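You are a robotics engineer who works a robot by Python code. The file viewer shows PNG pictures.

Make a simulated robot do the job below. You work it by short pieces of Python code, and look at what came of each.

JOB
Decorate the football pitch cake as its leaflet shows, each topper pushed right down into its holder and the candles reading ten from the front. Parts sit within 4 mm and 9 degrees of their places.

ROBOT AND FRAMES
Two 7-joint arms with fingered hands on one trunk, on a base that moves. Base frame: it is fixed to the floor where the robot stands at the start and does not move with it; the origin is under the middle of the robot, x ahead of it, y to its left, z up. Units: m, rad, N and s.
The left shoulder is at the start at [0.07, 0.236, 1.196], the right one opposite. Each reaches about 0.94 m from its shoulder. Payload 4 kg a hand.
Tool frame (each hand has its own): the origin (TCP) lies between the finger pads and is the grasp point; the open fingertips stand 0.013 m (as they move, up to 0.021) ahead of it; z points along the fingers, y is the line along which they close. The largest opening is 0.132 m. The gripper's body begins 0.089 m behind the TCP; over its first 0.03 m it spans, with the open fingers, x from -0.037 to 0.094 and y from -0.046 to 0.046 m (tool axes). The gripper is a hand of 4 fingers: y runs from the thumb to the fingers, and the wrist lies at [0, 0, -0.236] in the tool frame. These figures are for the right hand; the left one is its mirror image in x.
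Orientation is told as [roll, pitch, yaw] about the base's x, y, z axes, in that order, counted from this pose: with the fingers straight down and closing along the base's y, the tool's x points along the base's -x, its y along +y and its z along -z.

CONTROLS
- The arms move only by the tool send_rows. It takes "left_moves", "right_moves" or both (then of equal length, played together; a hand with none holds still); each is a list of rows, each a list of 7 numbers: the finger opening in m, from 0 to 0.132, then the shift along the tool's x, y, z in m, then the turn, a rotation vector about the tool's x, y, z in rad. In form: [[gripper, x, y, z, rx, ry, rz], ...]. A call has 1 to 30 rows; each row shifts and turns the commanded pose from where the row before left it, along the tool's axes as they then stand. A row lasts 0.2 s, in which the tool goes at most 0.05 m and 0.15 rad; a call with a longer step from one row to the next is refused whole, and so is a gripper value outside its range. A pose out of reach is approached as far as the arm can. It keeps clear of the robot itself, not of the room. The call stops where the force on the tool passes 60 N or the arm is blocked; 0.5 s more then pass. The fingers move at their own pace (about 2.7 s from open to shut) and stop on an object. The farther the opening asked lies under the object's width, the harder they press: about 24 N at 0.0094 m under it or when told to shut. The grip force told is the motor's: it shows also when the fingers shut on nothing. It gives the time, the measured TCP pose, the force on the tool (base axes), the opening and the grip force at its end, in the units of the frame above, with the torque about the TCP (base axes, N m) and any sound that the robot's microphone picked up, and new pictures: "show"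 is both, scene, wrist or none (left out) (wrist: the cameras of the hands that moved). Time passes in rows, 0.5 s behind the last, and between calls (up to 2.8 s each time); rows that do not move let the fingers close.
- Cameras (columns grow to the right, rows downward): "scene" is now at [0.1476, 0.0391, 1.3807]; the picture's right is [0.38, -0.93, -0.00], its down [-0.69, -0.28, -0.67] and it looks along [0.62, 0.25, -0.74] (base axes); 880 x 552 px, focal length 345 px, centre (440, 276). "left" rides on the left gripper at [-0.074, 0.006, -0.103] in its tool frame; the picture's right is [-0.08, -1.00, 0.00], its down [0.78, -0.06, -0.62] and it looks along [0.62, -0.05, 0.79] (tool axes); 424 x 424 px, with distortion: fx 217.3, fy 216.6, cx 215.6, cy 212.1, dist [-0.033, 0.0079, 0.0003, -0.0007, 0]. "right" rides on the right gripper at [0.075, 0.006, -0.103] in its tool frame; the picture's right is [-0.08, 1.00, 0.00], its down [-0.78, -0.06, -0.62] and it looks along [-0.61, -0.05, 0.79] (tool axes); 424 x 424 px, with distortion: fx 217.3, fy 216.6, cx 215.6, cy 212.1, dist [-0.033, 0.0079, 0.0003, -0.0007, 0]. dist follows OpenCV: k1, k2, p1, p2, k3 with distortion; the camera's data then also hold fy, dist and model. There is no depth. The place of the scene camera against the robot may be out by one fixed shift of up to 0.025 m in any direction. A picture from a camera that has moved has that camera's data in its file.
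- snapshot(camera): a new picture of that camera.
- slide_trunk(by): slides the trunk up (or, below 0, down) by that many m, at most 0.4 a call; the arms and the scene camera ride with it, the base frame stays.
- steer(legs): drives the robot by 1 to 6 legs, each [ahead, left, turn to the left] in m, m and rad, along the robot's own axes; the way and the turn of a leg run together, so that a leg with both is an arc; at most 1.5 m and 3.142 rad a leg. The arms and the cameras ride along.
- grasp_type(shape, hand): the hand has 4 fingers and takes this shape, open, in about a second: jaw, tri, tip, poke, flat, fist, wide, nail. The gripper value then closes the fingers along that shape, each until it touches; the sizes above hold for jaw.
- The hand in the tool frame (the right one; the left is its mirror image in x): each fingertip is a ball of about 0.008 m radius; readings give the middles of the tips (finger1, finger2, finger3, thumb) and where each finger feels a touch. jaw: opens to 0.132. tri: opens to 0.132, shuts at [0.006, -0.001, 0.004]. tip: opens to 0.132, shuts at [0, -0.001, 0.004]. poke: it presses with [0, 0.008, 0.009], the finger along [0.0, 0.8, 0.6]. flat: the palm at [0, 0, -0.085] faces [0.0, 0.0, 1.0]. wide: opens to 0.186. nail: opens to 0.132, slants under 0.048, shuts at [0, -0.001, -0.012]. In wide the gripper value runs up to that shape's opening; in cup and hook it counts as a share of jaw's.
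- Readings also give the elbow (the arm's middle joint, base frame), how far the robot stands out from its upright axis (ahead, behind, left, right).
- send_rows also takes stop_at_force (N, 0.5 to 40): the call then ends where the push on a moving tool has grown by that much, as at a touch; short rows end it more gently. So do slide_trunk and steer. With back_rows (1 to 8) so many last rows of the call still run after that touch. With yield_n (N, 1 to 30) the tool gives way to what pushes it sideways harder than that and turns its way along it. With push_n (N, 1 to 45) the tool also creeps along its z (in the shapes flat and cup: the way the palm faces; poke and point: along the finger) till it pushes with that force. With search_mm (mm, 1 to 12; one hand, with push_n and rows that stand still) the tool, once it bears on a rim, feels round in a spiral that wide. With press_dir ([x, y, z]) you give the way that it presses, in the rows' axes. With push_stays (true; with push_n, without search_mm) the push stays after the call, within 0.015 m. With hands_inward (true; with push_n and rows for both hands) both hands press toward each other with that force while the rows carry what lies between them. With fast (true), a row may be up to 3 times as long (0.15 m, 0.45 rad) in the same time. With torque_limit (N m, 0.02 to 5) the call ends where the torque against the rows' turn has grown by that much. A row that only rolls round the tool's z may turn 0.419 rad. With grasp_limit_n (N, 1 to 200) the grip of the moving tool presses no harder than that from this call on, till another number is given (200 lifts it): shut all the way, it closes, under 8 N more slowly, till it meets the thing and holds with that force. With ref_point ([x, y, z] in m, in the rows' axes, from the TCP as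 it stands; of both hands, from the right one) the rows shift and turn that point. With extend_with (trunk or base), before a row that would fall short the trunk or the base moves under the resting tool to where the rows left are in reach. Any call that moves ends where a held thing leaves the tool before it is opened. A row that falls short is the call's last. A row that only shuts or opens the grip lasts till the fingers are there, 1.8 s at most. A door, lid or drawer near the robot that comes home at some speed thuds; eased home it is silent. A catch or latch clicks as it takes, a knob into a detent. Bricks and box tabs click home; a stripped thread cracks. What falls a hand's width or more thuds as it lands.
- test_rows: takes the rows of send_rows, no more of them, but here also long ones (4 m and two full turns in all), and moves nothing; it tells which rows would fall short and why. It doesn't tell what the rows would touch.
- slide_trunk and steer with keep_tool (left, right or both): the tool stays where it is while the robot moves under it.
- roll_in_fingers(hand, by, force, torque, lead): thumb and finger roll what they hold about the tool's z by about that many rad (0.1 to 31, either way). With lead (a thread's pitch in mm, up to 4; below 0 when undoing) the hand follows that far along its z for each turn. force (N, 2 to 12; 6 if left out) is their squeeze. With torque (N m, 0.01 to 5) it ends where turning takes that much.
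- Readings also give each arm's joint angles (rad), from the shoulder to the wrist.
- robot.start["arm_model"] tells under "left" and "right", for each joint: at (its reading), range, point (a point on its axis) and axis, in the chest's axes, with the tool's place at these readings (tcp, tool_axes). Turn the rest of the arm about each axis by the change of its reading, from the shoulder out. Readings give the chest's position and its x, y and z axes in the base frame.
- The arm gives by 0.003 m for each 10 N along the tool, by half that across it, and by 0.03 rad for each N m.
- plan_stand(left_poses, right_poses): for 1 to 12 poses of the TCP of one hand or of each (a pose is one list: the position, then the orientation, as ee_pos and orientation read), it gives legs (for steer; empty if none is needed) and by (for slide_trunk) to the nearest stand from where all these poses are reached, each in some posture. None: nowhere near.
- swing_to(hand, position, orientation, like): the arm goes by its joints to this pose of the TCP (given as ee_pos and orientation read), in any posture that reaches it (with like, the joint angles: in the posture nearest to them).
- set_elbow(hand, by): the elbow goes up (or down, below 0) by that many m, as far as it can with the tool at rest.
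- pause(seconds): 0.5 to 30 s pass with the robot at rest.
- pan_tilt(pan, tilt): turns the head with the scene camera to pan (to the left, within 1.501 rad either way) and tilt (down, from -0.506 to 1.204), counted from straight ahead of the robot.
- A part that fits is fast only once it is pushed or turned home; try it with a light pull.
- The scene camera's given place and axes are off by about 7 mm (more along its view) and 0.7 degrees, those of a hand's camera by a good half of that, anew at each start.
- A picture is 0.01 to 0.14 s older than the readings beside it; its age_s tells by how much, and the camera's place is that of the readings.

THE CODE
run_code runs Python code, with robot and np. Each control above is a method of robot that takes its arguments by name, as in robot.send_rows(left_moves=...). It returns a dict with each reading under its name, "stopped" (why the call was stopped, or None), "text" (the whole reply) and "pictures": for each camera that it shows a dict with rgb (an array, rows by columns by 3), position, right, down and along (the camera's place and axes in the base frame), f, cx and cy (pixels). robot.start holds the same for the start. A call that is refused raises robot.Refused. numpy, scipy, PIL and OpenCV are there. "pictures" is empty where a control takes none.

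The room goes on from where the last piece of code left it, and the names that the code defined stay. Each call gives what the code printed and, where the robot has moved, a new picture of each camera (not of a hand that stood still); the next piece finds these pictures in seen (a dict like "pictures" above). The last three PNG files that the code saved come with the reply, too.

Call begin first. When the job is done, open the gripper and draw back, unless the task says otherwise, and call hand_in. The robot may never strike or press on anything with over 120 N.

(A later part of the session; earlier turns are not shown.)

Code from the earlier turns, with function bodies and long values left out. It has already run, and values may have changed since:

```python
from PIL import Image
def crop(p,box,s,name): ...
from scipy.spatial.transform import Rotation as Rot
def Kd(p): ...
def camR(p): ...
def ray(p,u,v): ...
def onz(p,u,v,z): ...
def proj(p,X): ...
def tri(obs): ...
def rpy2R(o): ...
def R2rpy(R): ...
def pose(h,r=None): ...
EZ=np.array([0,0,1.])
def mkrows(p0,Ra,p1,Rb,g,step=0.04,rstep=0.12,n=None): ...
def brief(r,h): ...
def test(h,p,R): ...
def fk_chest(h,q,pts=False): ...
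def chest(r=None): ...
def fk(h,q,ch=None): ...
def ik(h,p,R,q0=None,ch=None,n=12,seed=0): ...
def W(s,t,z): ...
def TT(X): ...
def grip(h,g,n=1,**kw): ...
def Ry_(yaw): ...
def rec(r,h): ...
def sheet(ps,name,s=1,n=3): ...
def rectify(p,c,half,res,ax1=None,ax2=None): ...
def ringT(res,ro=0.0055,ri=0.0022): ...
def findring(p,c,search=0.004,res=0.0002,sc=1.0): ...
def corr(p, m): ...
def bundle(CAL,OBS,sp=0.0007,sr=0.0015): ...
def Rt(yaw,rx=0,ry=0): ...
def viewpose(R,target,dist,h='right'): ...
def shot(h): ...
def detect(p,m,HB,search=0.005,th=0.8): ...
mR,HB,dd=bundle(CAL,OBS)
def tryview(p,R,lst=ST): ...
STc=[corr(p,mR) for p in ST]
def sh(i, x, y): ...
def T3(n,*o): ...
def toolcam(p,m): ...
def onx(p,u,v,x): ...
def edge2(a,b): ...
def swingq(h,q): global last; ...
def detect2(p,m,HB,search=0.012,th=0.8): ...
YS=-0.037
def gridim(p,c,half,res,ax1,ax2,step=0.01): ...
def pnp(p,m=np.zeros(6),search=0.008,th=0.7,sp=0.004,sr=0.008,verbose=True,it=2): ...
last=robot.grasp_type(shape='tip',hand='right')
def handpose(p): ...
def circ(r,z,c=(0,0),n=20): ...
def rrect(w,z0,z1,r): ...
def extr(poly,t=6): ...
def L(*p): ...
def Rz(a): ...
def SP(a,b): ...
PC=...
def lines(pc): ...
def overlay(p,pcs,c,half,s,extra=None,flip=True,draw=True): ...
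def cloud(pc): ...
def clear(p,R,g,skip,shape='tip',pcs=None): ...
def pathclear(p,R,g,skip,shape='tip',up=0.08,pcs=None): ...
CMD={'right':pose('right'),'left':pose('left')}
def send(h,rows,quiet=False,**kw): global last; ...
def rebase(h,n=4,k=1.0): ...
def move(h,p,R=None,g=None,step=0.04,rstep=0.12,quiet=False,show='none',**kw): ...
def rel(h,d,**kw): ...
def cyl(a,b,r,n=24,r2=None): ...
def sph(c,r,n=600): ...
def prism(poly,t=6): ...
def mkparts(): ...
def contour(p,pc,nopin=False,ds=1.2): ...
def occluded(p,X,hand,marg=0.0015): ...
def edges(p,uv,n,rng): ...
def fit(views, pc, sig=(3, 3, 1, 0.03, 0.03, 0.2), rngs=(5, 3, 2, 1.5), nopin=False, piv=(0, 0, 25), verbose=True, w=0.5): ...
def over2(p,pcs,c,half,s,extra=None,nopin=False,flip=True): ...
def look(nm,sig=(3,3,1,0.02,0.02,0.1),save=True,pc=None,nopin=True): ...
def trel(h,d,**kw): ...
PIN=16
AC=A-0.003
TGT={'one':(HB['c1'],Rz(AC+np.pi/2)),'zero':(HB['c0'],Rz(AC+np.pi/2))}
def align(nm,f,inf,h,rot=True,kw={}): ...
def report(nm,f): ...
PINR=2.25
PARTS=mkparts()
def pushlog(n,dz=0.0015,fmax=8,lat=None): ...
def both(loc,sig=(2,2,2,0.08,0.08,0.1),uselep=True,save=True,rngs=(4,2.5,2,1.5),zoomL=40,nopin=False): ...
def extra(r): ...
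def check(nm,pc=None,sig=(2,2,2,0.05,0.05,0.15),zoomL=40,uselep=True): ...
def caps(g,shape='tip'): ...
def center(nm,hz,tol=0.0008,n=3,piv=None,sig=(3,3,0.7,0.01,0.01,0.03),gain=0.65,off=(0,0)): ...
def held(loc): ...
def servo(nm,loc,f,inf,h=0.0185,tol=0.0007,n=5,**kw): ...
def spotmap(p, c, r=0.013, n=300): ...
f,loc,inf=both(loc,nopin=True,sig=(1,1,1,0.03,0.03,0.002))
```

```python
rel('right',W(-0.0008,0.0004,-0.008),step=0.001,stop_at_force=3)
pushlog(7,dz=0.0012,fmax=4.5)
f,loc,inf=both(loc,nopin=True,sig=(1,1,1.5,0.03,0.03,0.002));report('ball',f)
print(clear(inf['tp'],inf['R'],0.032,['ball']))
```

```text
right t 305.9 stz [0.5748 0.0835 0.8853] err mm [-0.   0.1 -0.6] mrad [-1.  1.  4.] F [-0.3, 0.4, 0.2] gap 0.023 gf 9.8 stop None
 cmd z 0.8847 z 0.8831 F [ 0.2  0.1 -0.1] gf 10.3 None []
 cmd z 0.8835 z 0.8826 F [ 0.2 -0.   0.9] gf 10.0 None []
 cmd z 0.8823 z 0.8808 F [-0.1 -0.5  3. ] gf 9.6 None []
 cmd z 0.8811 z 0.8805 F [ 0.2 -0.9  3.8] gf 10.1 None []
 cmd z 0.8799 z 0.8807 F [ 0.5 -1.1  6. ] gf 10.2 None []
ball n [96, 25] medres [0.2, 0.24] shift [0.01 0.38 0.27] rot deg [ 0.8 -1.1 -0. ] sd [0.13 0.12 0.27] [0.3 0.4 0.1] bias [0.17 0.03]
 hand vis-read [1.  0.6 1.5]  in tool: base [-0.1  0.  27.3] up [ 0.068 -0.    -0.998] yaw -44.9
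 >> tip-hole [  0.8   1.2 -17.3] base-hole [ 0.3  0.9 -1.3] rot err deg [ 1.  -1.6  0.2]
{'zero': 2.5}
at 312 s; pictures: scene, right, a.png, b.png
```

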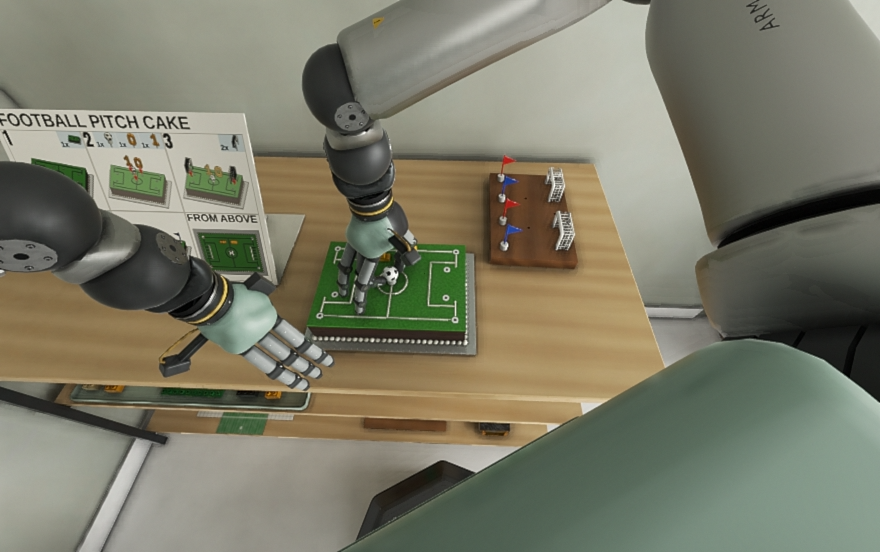

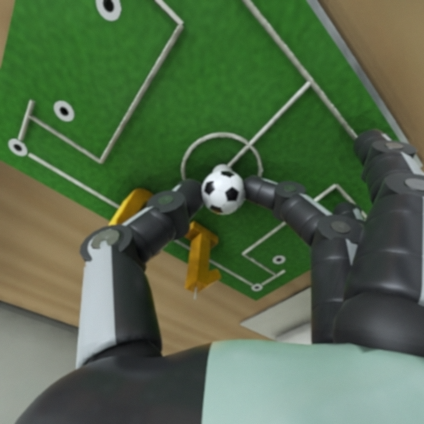

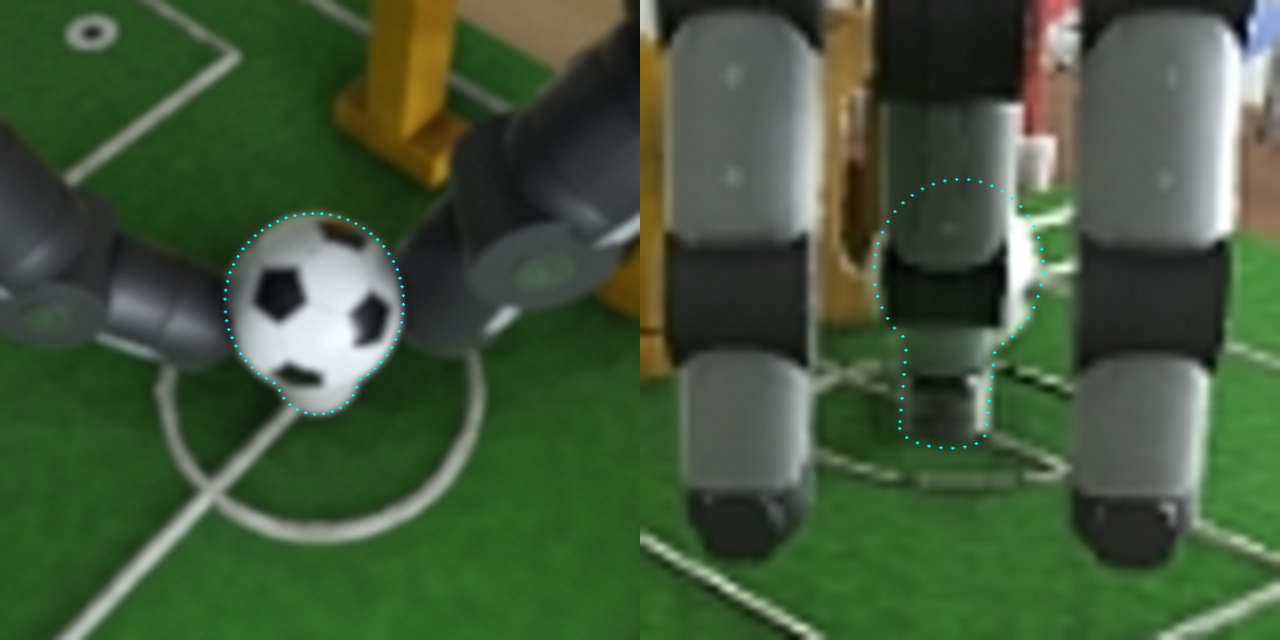

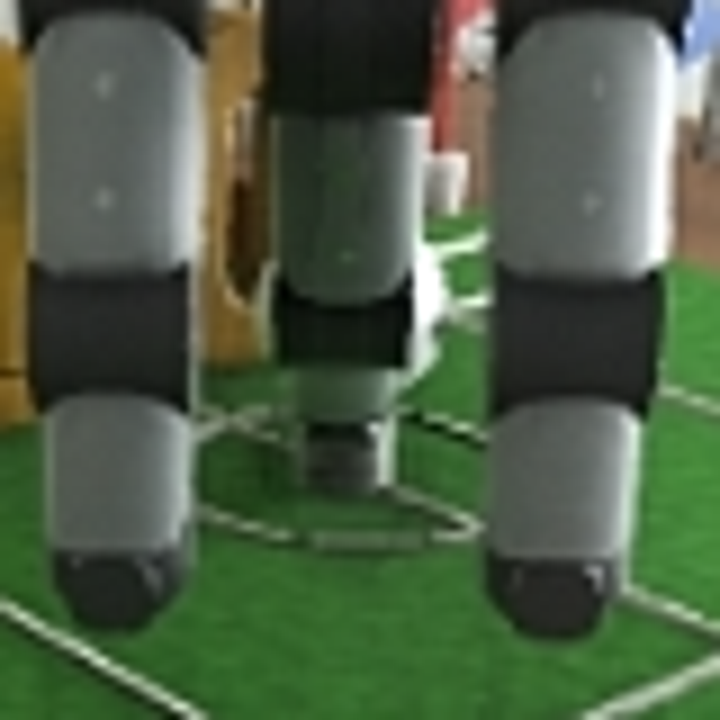

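```python
pushlog(3,dz=-0.0012,fmax=20)
grip('right',0.032,1);grip('right',0.032,2,quiet=True)
rel('right',[0,0,0.02],step=0.003);rel('right',[0,0,0.06],step=0.01)
move('right',W(0.56,0.06,0.965),Ry_(0))
f=check('ball',sig=(2,2,2,0.05,0.05,0.002));a1=np.array(Image.open('a.png'))
f=check('one');f=check('zero');a2=np.array(Image.open('a.png'))
sheet([a1,a2],'a.png',n=1)
```

```text
cmd z 0.8811 z 0.8809 F [-0.1 -0.9  4.8] gf 10.0 None []
 cmd z 0.8823 z 0.8821 F [ 0.4 -1.   3.1] gf 10.6 None []
 cmd z 0.8835 z 0.8833 F [-0.3 -0.   1.1] gf 9.9 None []
right t 316.7 stz [0.5741 0.0842 0.883 ] err mm [-0.7  0.8 -0.5] mrad [-2.  2.  3.] F [0.6, -0.2, 0.5] gap 0.0304 gf 0.0 stop None
right t 319.4 stz [0.5747 0.0855 0.9022] err mm [-0.1  2.1 -1.3] mrad [-2.  2.  3.] F [0.3, 1.0, 1.1] gap 0.0304 gf 0.1 stop None
right t 321.1 stz [0.5742 0.0843 0.9634] err mm [-0.6  0.9 -0.1] mrad [-2.  2.  3.] F [-0.6, -0.2, 0.3] gap 0.0304 gf 0.0 stop None
right t 323.1 stz [0.5599 0.0603 0.9656] err mm [-0.1  0.3  0.6] mrad [-4.  3.  1.] F [0.3, -0.3, -0.5] gap 0.0304 gf 0.0 stop None
ball n [70, 74] medres [0.26, 0.32] shift [ 0.98  0.62 -1.86] rot deg [-1.7 -2.1  0. ] sd [0.14 0.11 0.16] [0.7 0.7 0.1] bias [ 0.3  -0.01]
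 >> tip-hole [  2.4  -0.6 -17.8] base-hole [ 1.9 -0.1 -1.8] rot err deg [-1.7 -2.1  0. ]
one n [26, 104] medres [0.14, 0.18] shift [-0.46 -1.2  -0.31] rot deg [-0.5 -0.9  0. ] sd [0.37 0.24 0.19] [0.7 0.9 1.8] bias [-0.07 -0.08]
 >> tip-hole [  0.2  -1.5 -16.3] base-hole [-0.  -1.4 -0.3] rot err deg [-0.5 -0.9  0. ]
zero n [170, 120] medres [0.19, 0.15] shift [-0.48 -0.33 -0.49] rot deg [ 0.3  0.2 -6.5] sd [0.12 0.08 0.14] [0.3 0.3 0.6] bias [ 0.11 -0.04]
 >> tip-hole [ -0.6  -0.1 -16.5] base-hole [-0.6 -0.2 -0.5] rot err deg [ 0.3  0.2 -6.5]
at 325 s; pictures: scene, right, a.png
```

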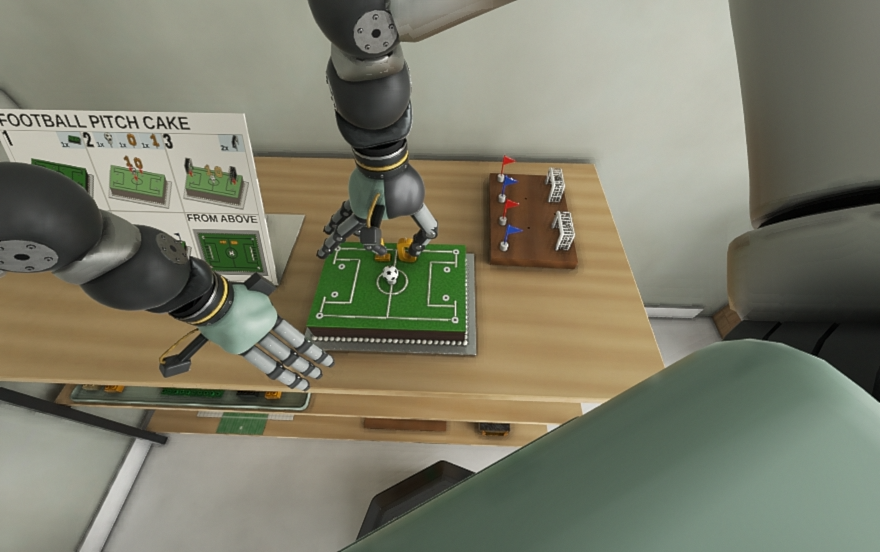

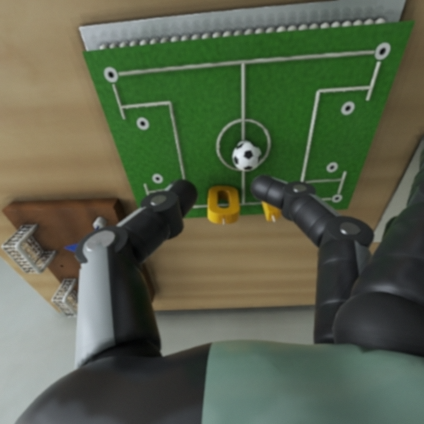

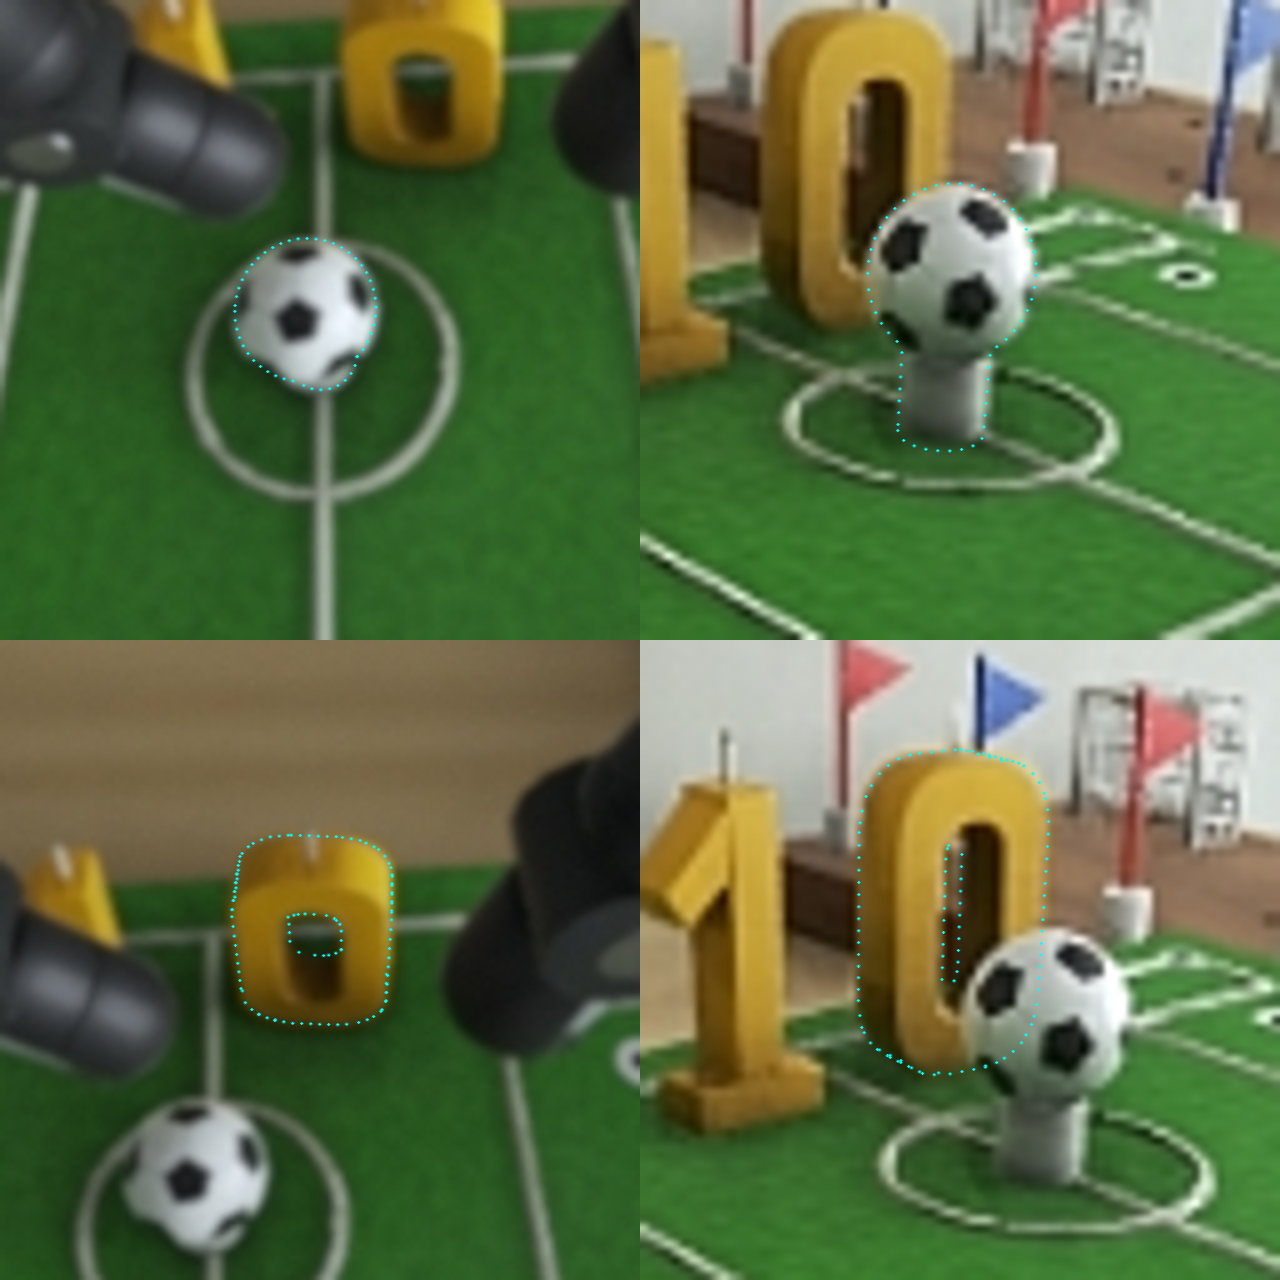

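```python
PC['ball']=['ball',HB['C'],TGT['ball'][1]];PC['one']=['one',*TGT['one']]
print(pathclear(HB['c0']+0.051*EZ,Ry_(np.pi/2-0.05),0.026,['zero']))
move('right',HB['c0']+0.10*EZ,Ry_(np.pi/2-0.06),g=0.026)
move('right',HB['c0']+0.072*EZ,step=0.008)
tp,R,q=handpose(shot('right'));d=PC['zero'][1]+0.072*EZ-tp;print(TT(d)*1000)
rel('right',d*0.7,step=0.002,quiet=True)
rel('right',[0,0,-0.0205],step=0.004,stop_at_force=3)
tp,R,q=handpose(shot('right'));print(R.T@(PC['zero'][1]-tp)*1000)
f,loc,inf=both(['zero',R.T@(PC['zero'][1]-tp),R.T@PC['zero'][2]],nopin=True,sig=(1,1,1,0.02,0.02,0.1));report('zero',f)
```

```text
{}
right t 327.8 stz [0.6245 0.06   0.9548] err mm [-1.4  1.5 -1.3] mrad [-4.  0.  1.] F [-0.1, -1.5, 0.2] gap 0.0249 gf 0.0 stop None
right t 329.1 stz [0.6253 0.0602 0.926 ] err mm [-0.7  1.8 -2.1] mrad [-1.  0. -2.] F [0.1, -0.4, -0.1] gap 0.0249 gf 0.1 stop None
[-1.4812 -1.5745  1.3966]
right t 331.9 stz [0.6239 0.0583 0.9079] err mm [-1.1  0.9 -0.7] mrad [-3.  0. -2.] F [1.1, -0.5, -0.4] gap 0.0249 gf 0.1 stop None
[ 0.8811 -0.6473 51.958 ]
zero n [215, 92] medres [0.13, 0.27] shift [-0.38  0.39  0.19] rot deg [ 1.1 -0.5  1.3] sd [0.08 0.09 0.15] [0.3 0.2 0.2] bias [ 0.88 -0.06]
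 hand vis-read [ 1.1  0.7 -0.5]  in tool: base [ 0.  -0.4 51.8] up [ 0.027  0.004 -1.   ] yaw -178.0
 >> tip-hole [ -0.6   0.9 -16.2] base-hole [-0.7  0.5 -0.2] rot err deg [ 1.4 -0.2 -5.3]
at 333 s; pictures: scene, right, a.png, b.png
```

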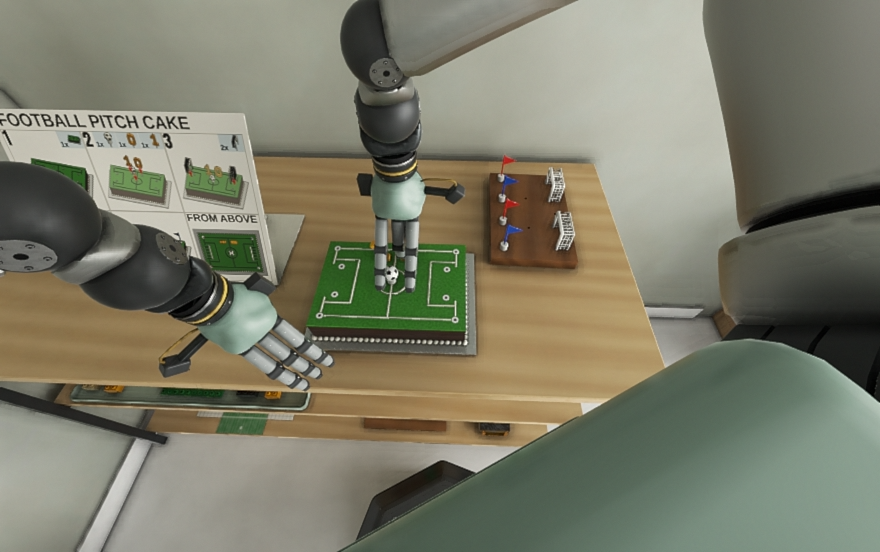

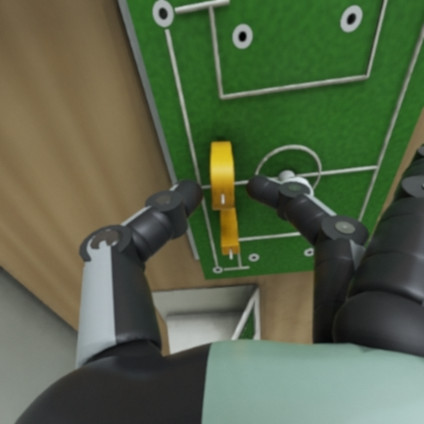

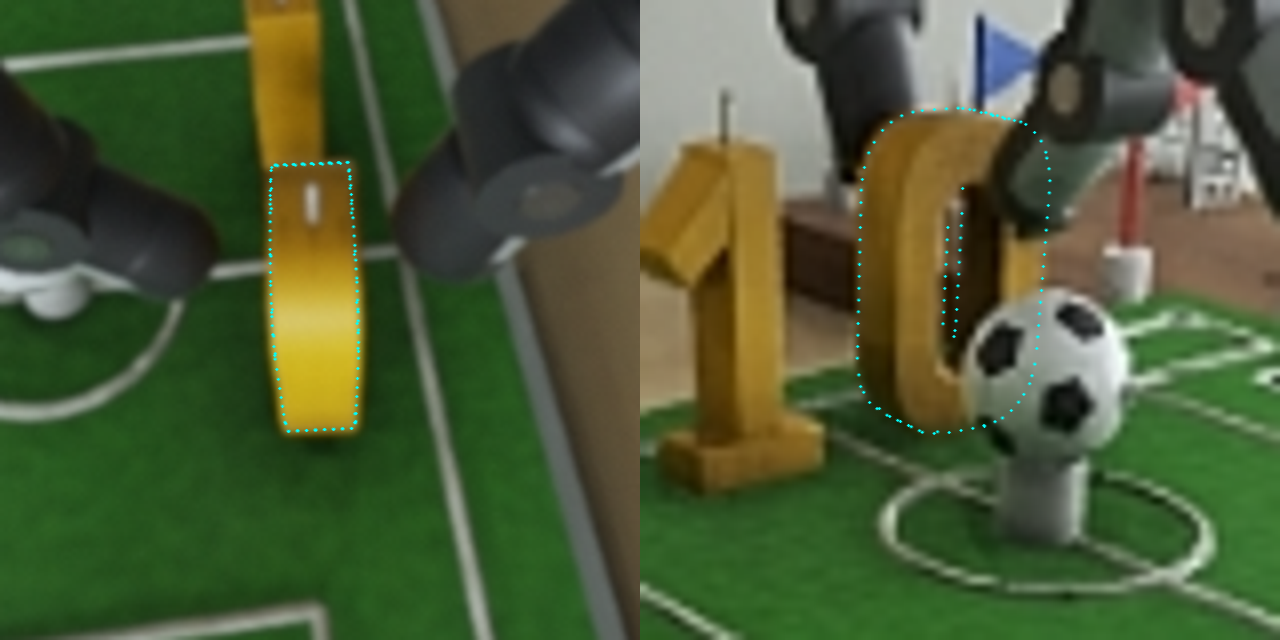

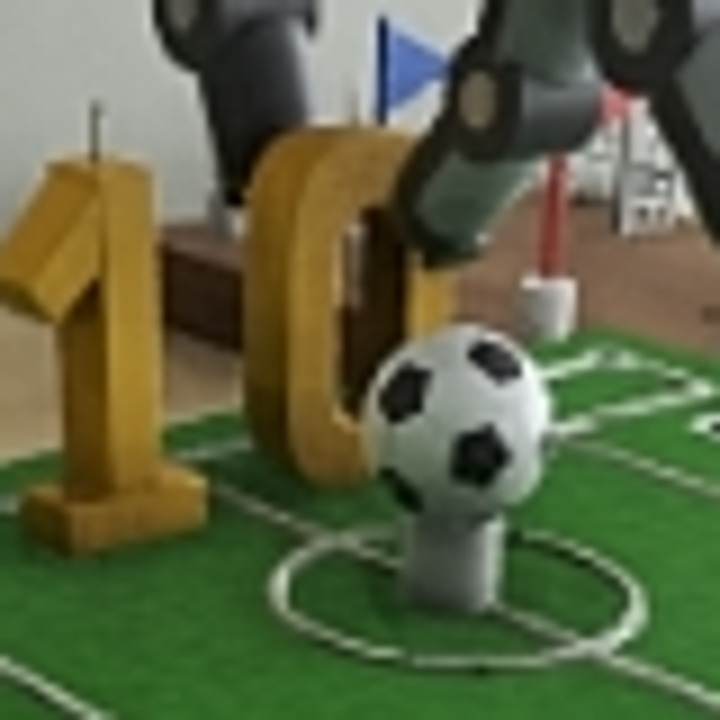

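```python
rel('right',[0,0,-0.001],quiet=True)
grip('right',0.0,1,grasp_limit_n=6);r=grip('right',0.0,4);print(r.get('right_touch'))
f,loc,inf=both(loc,nopin=True,sig=(1,1,1,0.02,0.02,0.1),save=False);report('zero',f)
def yawerr(nm,f): return Rot.from_matrix(f[2]@TGT[nm][1].T).as_rotvec()[2]
move('right',CMD['right'][0],Rz(-yawerr('zero',f))@CMD['right'][1],rstep=0.02)
pushlog(4,dz=0.001,fmax=2)
f,loc,inf=both(loc,nopin=True,sig=(1,1,1,0.02,0.02,0.1),save=False);report('zero',f)
pushlog(1,dz=-0.001)
grip('right',0.026,1);grip('right',0.026,2,quiet=True)
f,loc,inf=both(loc,nopin=True,sig=(1,1,2,0.02,0.02,0.1));report('zero',f)
```

```text
right t 334.8 stz [0.6236 0.0585 0.9072] err mm [-1.3  1.1 -0.4] mrad [-3.  0. -2.] F [0.4, -0.9, 1.0] gap 0.0105 gf 6.0 stop None
right t 335.8 stz [0.6235 0.0586 0.9072] err mm [-1.4  1.2 -0.4] mrad [-3.  0. -2.] F [0.2, 0.2, 0.0] gap 0.0108 gf 6.3 stop None
[None, [0.0004, 0.0049, 0.0052], None, [-0.0005, -0.0073, 0.0033]]
zero n [210, 71] medres [0.14, 0.2] shift [0.63 0.48 1.28] rot deg [-0.2 -1.1  0.6] sd [0.08 0.11 0.19] [0.3 0.1 0.2] bias [0.87 0.03]
 hand vis-read [ 1.3  0.2 -0.2]  in tool: base [-0.4 -1.5 50.5] up [ 0.025  0.023 -0.999] yaw -178.7
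 >> tip-hole [  0.8   0.7 -15.6] base-hole [0.4 0.4 0.4] rot err deg [ 1.1 -1.4 -4.7]
right t 337.6 stz [0.6263 0.0594 0.9069] err mm [ 1.4  2.  -0.7] mrad [ 4. -1.  1.] F [0.3, -0.1, 0.6] gap 0.0107 gf 5.3 stop None
 cmd z 0.9066 z 0.9065 F [0.1 0.1 1.2] gf 6.2 None []
 cmd z 0.9056 z 0.9063 F [ 0.2 -0.4  1.7] gf 5.7 None []
 cmd z 0.9046 z 0.9058 F [ 0.2 -0.2  3.8] gf 6.0 None []
zero n [204, 73] medres [0.14, 0.34] shift [-0.25 -0.96  0.99] rot deg [ 1.6  1.  -0.1] sd [0.08 0.11 0.19] [0.3 0.2 0.2] bias [ 0.74 -0.09]
 hand vis-read [-0.7  0.1 -0.2]  in tool: base [-0.2 -0.8 49.5] up [ 0.052  0.007 -0.999] yaw -178.5
 >> tip-hole [  0.4   2.5 -16. ] base-hole [0.3 1.6 0. ] rot err deg [ 3.2 -0.4 -0.1]
 cmd z 0.9056 z 0.9060 F [ 0.1 -0.   2.6] gf 6.3 None []
right t 344.2 stz [0.6255 0.0595 0.9044] err mm [ 0.6  2.1 -1.2] mrad [ 4. -1.  1.] F [0.6, -0.7, -0.8] gap 0.0261 gf 0.0 stop None
zero n [217, 87] medres [0.13, 0.26] shift [-0.8   0.58  0.61] rot deg [-1.4  0.3 -0.2] sd [0.07 0.09 0.12] [0.3 0.1 0.2] bias [ 0.87 -0.22]
 hand vis-read [0.7 0.1 0.5]  in tool: base [-0.1  0.1 48.9] up [ 0.027  0.002 -1.   ] yaw -178.3
 >> tip-hole [  0.4   1.9 -16.1] base-hole [ 0.3  1.4 -0.1] rot err deg [ 1.7 -0.2 -0.3]
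at 346 s; pictures: scene, right, a.png, b.png
```

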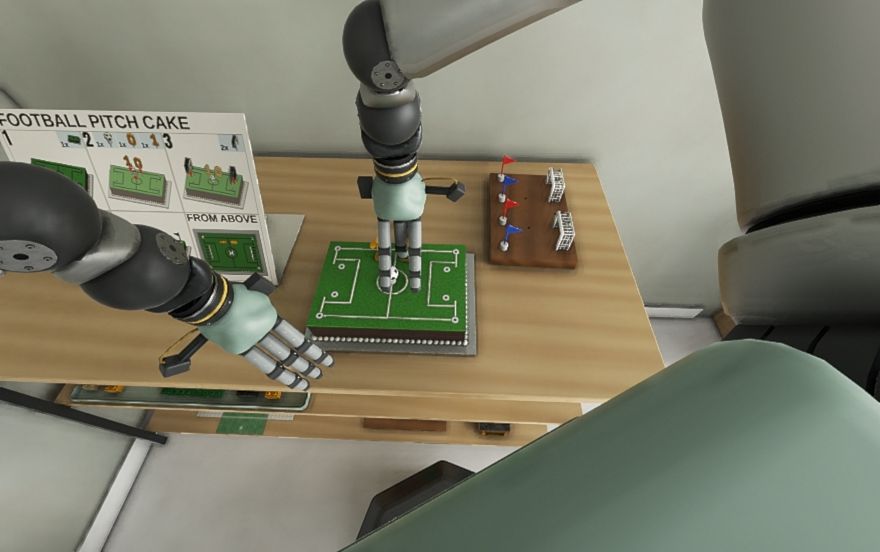

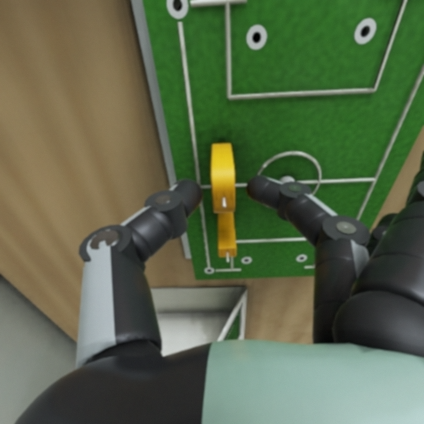

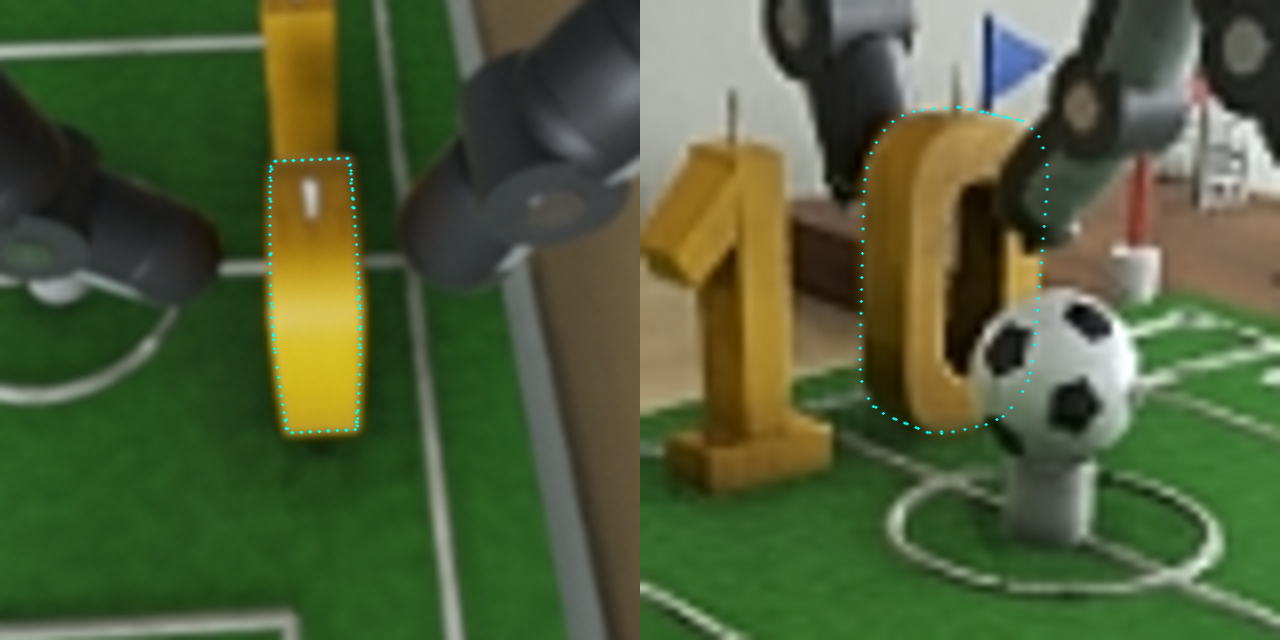

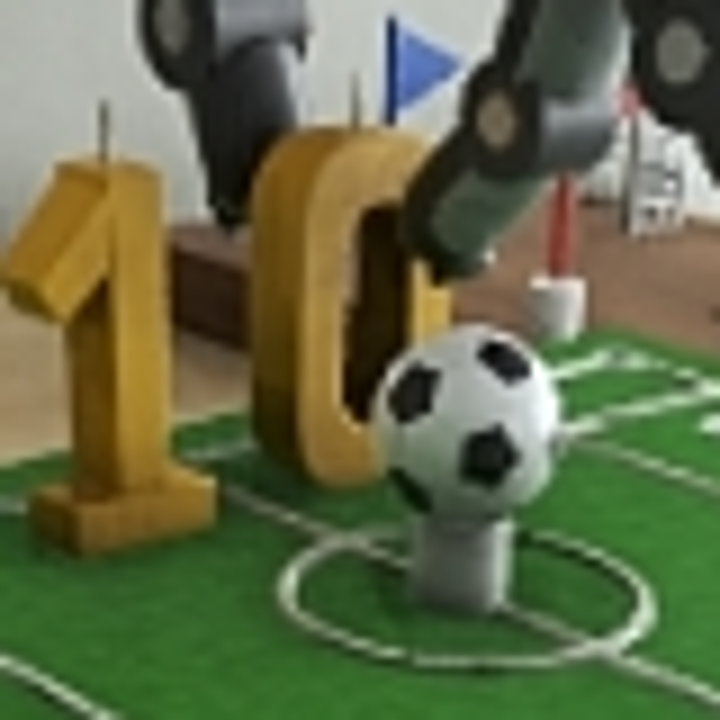

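```python
rel('right',[0,0,0.03],step=0.005);rel('right',[0,0,0.05],step=0.012)
PC['zero']=['zero',*TGT['zero']]
def box(x0,x1,y0,y1,z0,z1): return np.array([(x,y,z) for x in(x0,x1) for y in(y0,y1) for z in(z0,z1)],float)
def goalparts(H=46,D=22.5,HB_=45.5,zb=2.5,r=3,w=30.8):
    pin=lambda y:cyl((0,y,0),(0,y,-PIN),PINR)
    return [cyl((0,-30,0),(0,-30,H),r),cyl((0,30,0),(0,30,H),r),np.vstack([sph((0,-30,H),r,120),sph((0,30,H),r,120)]),
      box(0,D,-w,w,HB_-1.5,HB_),box(D-1.5,D,-w,w,zb,HB_),box(0,D,-w,-w+1.5,zb,HB_),box(0,D,w-1.5,w,zb,HB_),pin(-30),pin(30)]
PARTS['goal']=goalparts()
move('right',PC['gN'][1]+0.14*EZ,Ry_(YS+np.pi/2),g=0.082)
move('right',PC['gN'][1]+0.085*EZ,step=0.012);rebase('right',2)
pg=shot('right');print(pg['q'],last['right_fingertips'])
vs=[corr(pg,mR),STc[4],STc[6],STc[3]]
fs=[fit([(v,None)],PC['gN'],nopin=True,sig=(3,3,1,.005,.005,.03)) for v in vs]
sheet([over2(v,[f_],f_[1]+0.025*EZ,72,5,nopin=True) for v,f_ in zip(vs,fs)],'a.png',n=2)
```

```text
right t 347.3 stz [0.6248 0.0586 0.9346] err mm [-0.1  1.2 -1. ] mrad [ 6. -1.  1.] F [-0.6, 0.1, 0.6] gap 0.0261 gf 0.0 stop None
right t 348.7 stz [0.6234 0.0593 0.9854] err mm [-1.5  1.9 -0.2] mrad [ 6. -1. -0.] F [0.3, 0.6, -0.1] gap 0.0261 gf 0.1 stop None
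right t 351.5 stz [ 0.7147 -0.2324  0.9636] err mm [0.2 1.7 0.6] mrad [ 3. -0.  4.] F [-0.4, -0.1, 0.0] gap 0.0808 gf 0.1 stop None
right t 352.9 stz [ 0.7134 -0.2319  0.9087] err mm [-1.1  2.2  0.7] mrad [ 3. -0.  4.] F [0.2, -0.3, 0.5] gap 0.0808 gf 0.0 stop None
[ 2.354  1.187 -2.489  1.85  -1.326  0.209 -0.497] [[0.0229, 0.103, -0.0131], [0.0002, 0.0491, 0.0049], [-0.0232, 0.1, -0.0101], [-0.0007, -0.0501, 0.0039]]
goal n [323] medres [0.16] shift [0.61 0.83 1.29] rot deg [-0.1 -0.  -0. ] sd [0.06 0.18 0.46] [0.2 0.2 0.1] bias [0.23]
goal n [270] medres [0.42] shift [-1.94  1.55  2.28] rot deg [-0.3  0.   1.2] sd [0.34 0.27 0.62] [0.2 0.2 0.2] bias [0.15]
goal n [241] medres [0.16] shift [1.27 0.13 0.68] rot deg [0.2 0.1 0.1] sd [0.23 0.76 0.64] [0.3 0.2 0.3] bias [0.04]
goal n [290] medres [0.18] shift [-0.06 -0.95  1.27] rot deg [-0.1 -0.1  0.3] sd [0.07 0.25 0.56] [0.2 0.2 0.2] bias [0.31]
at 353 s; pictures: scene, right, a.png
```

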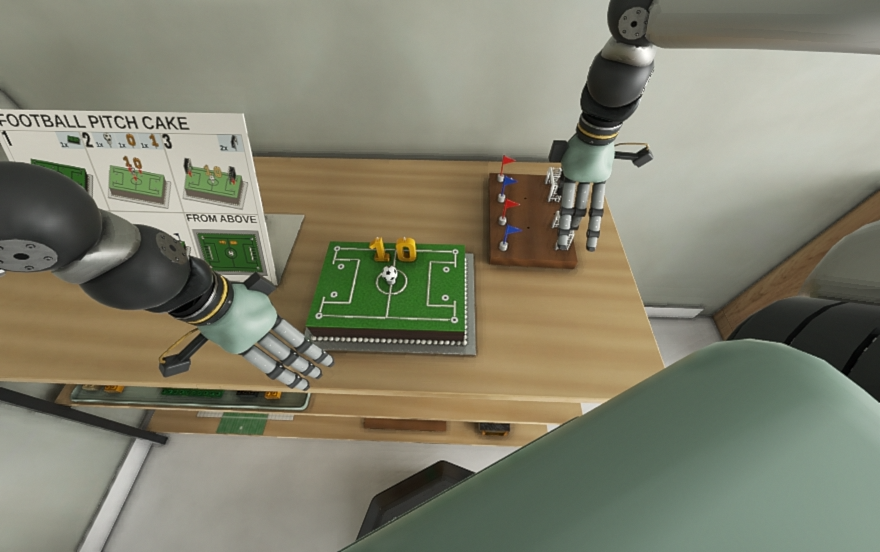

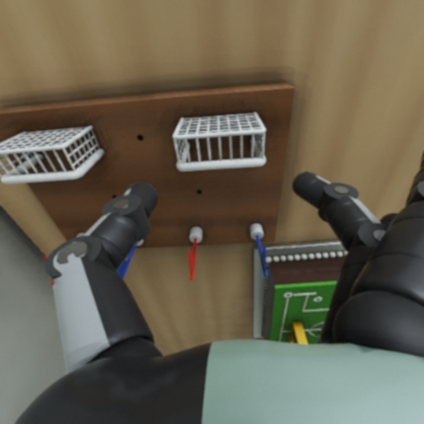

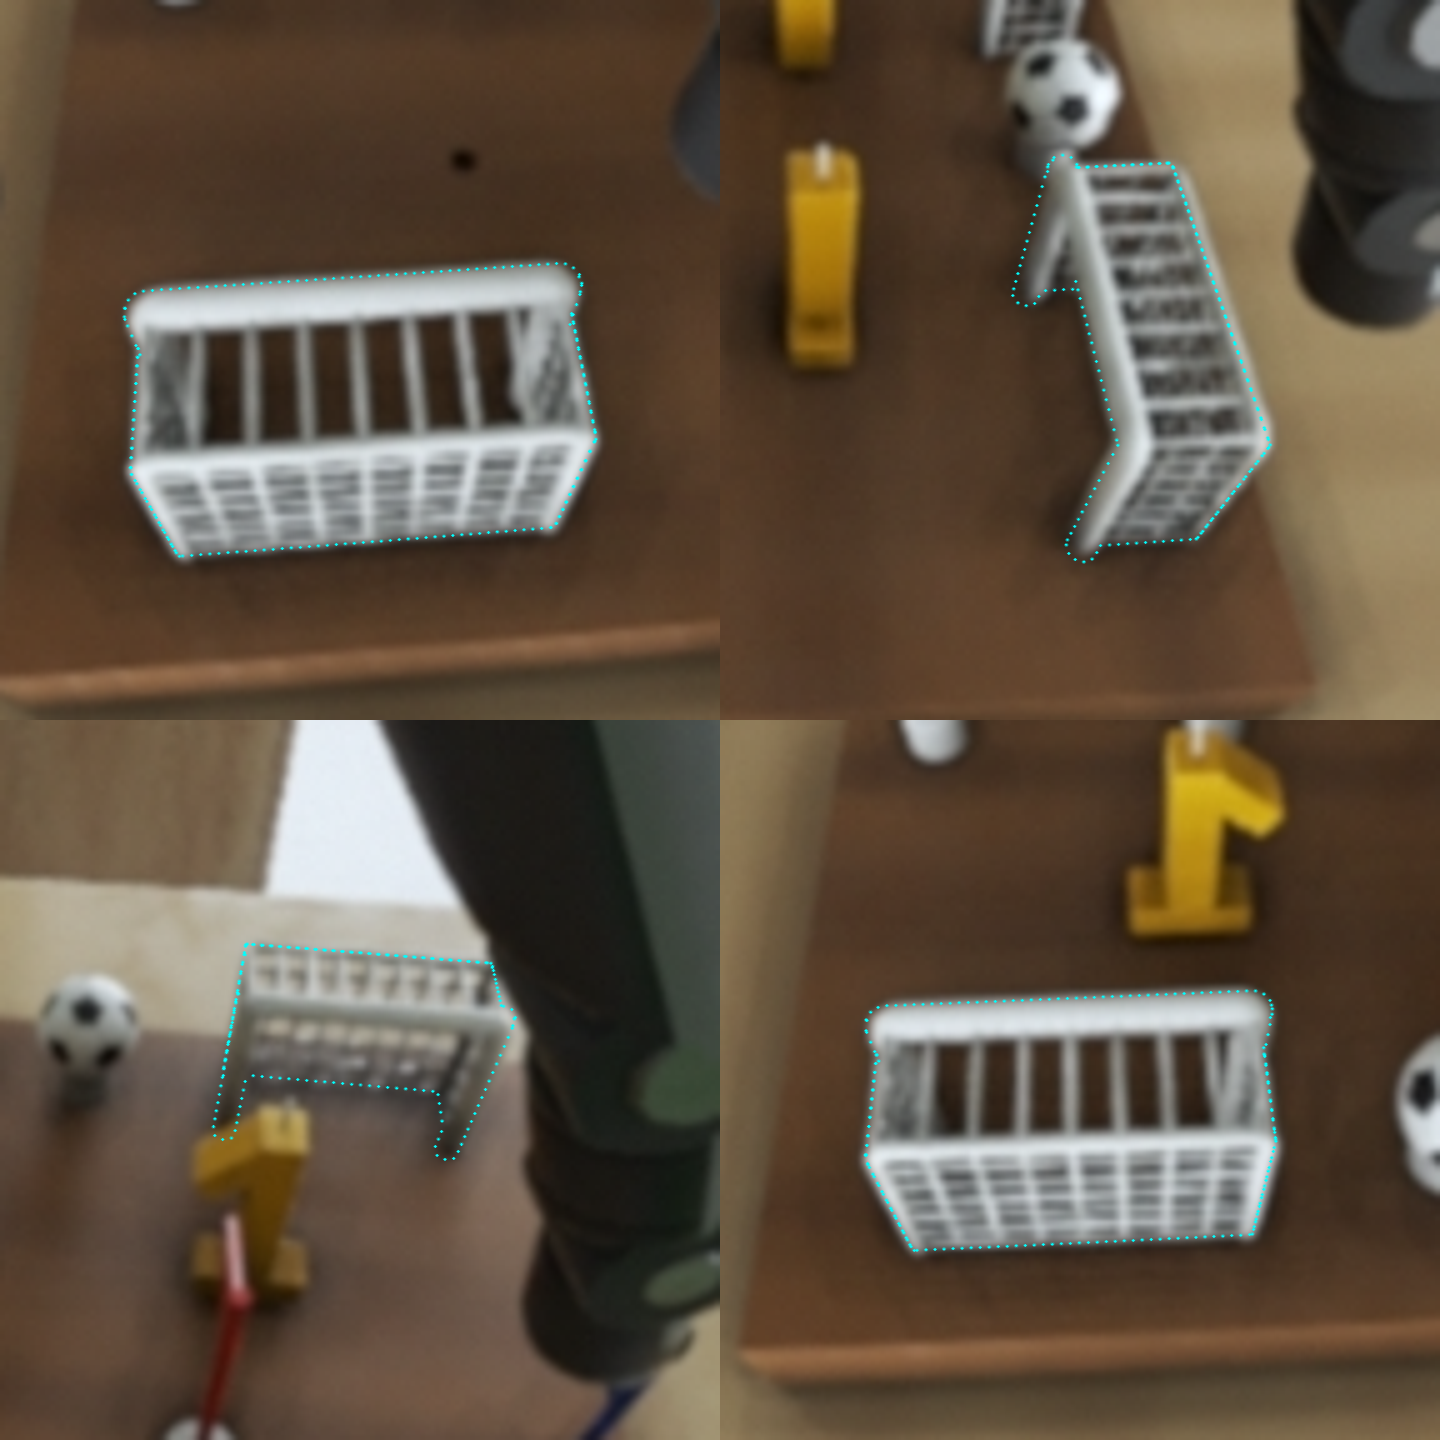

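```python
PARTS['goal']=goalparts(H=47.2,HB_=46.8,zb=3.7)
f,loc,p=look('gN',sig=(3,3,0.7,0.01,0.01,0.03))
trel('right',[loc[1][0]*0.7,loc[1][1]*0.7,0.005],step=0.003)
trel('right',[0,0,loc[1][2]-0.005-0.0395],step=0.005,stop_at_force=3)
f,loc,p=center('gN',0.035,n=4,tol=0.0008)
```

```text
goal n [324] medres [0.17] shift [0.6  0.77 0.28] rot deg [-0.2 -0.  -0. ] sd [0.06 0.17 0.43] [0.2 0.2 0.1] bias [0.17]
 in tool: base mm [ 1.4 -1.6 85.4] up [-0.006  0.001 -1.   ] yaw deg 0.2
right t 354.7 stz [ 0.7157 -0.2328  0.9014] err mm [ 0.6  0.3 -2.2] mrad [ 0.  0. -0.] F [0.3, 0.4, 0.1] gap 0.0808 gf 0.1 stop None
right t 357.0 stz [ 0.7155 -0.2336  0.8619] err mm [ 0.4 -0.6 -0.8] mrad [ 0.  0. -0.] F [1.0, -0.2, 0.2] gap 0.0808 gf 0.1 stop None
goal n [399] medres [0.25] shift [ 0.12 -0.12 -1.09] rot deg [0.2 0.1 0. ] sd [0.04 0.16 0.29] [0.2 0.1 0.1] bias [0.09]
 in tool: base mm [ 0.4  0.3 40. ] up [-0.    -0.003 -1.   ] yaw deg 0.2
  grip point err [0.4 0.2 0.7]
at 358 s; pictures: scene, right, a.png
```

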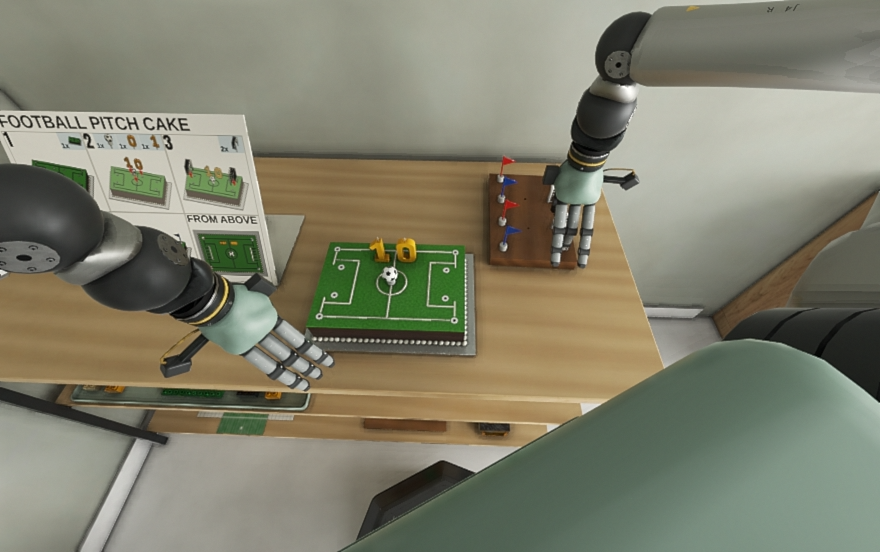

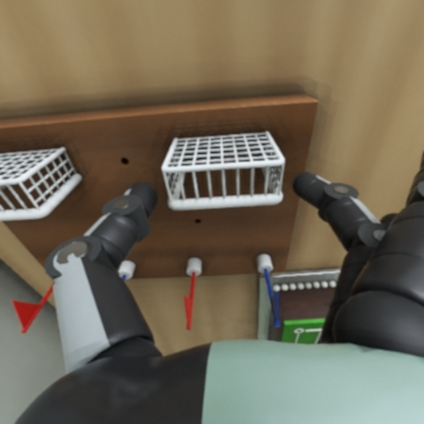

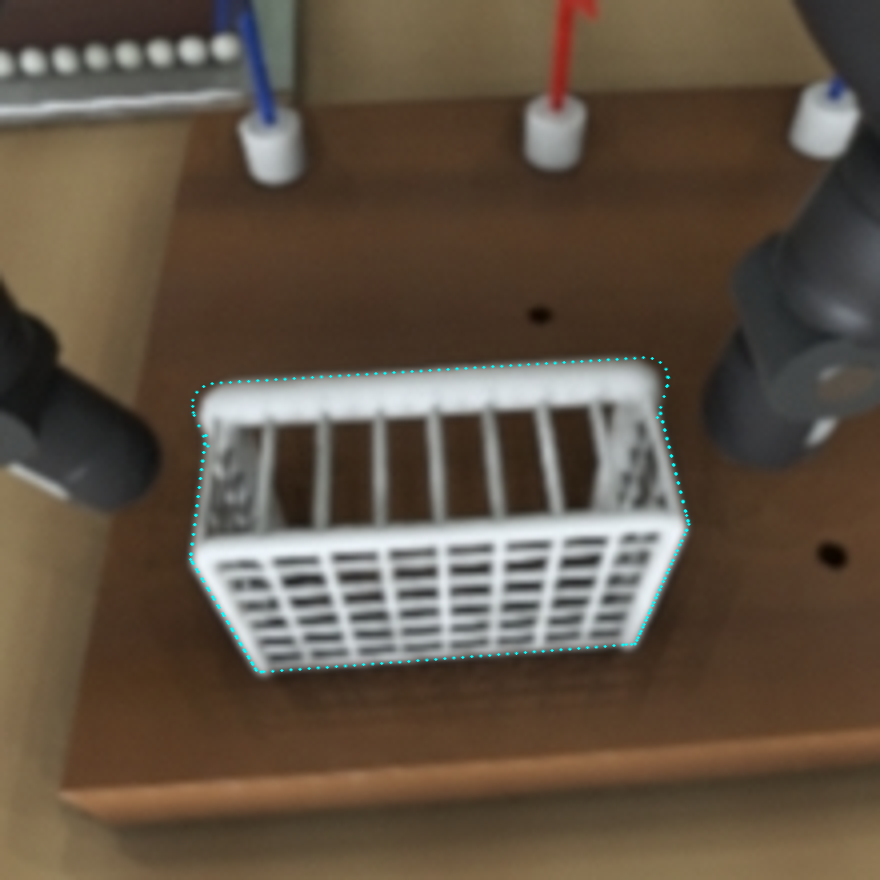

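```python
PARTS['goal']=goalparts(H=47.2,HB_=46.8,zb=3.7,r=2.6)
r=grip('right',0.0,1,grasp_limit_n=8);r=grip('right',0.0,4);print(r['right_fingertips'],r.get('right_touch'))
f,loc,p=look('gN',pc=f,sig=(2,2,0.7,0.03,0.03,0.05))
```

```text
right t 359.4 stz [ 0.7154 -0.2333  0.8622] err mm [ 0.3 -0.3 -0.5] mrad [ 0.  0. -0.] F [-1.1, 0.0, 0.6] gap 0.061 gf 8.1 stop None
right t 360.4 stz [ 0.7154 -0.2333  0.8622] err mm [ 0.3 -0.3 -0.5] mrad [ 0.  0. -0.] F [-1.0, 0.5, 0.0] gap 0.0609 gf 8.3 stop None
[[0.0227, 0.0799, 0.0034], [-0.0003, 0.0373, 0.0049], [-0.0228, 0.079, 0.0043], [-0.0002, -0.0416, 0.0036]] [None, [-0.0003, 0.0323, 0.0052], None, [0.0, -0.0335, 0.0043]]
goal n [408] medres [0.21] shift [0.16 0.44 0.39] rot deg [-0.4 -0.6 -0.4] sd [0.04 0.17 0.29] [0.2 0.1 0.1] bias [0.32]
 in tool: base mm [ 0.6  0.2 39.8] up [-0.007  0.009 -1.   ] yaw deg 0.7
at 361 s; pictures: scene, right, a.png
```

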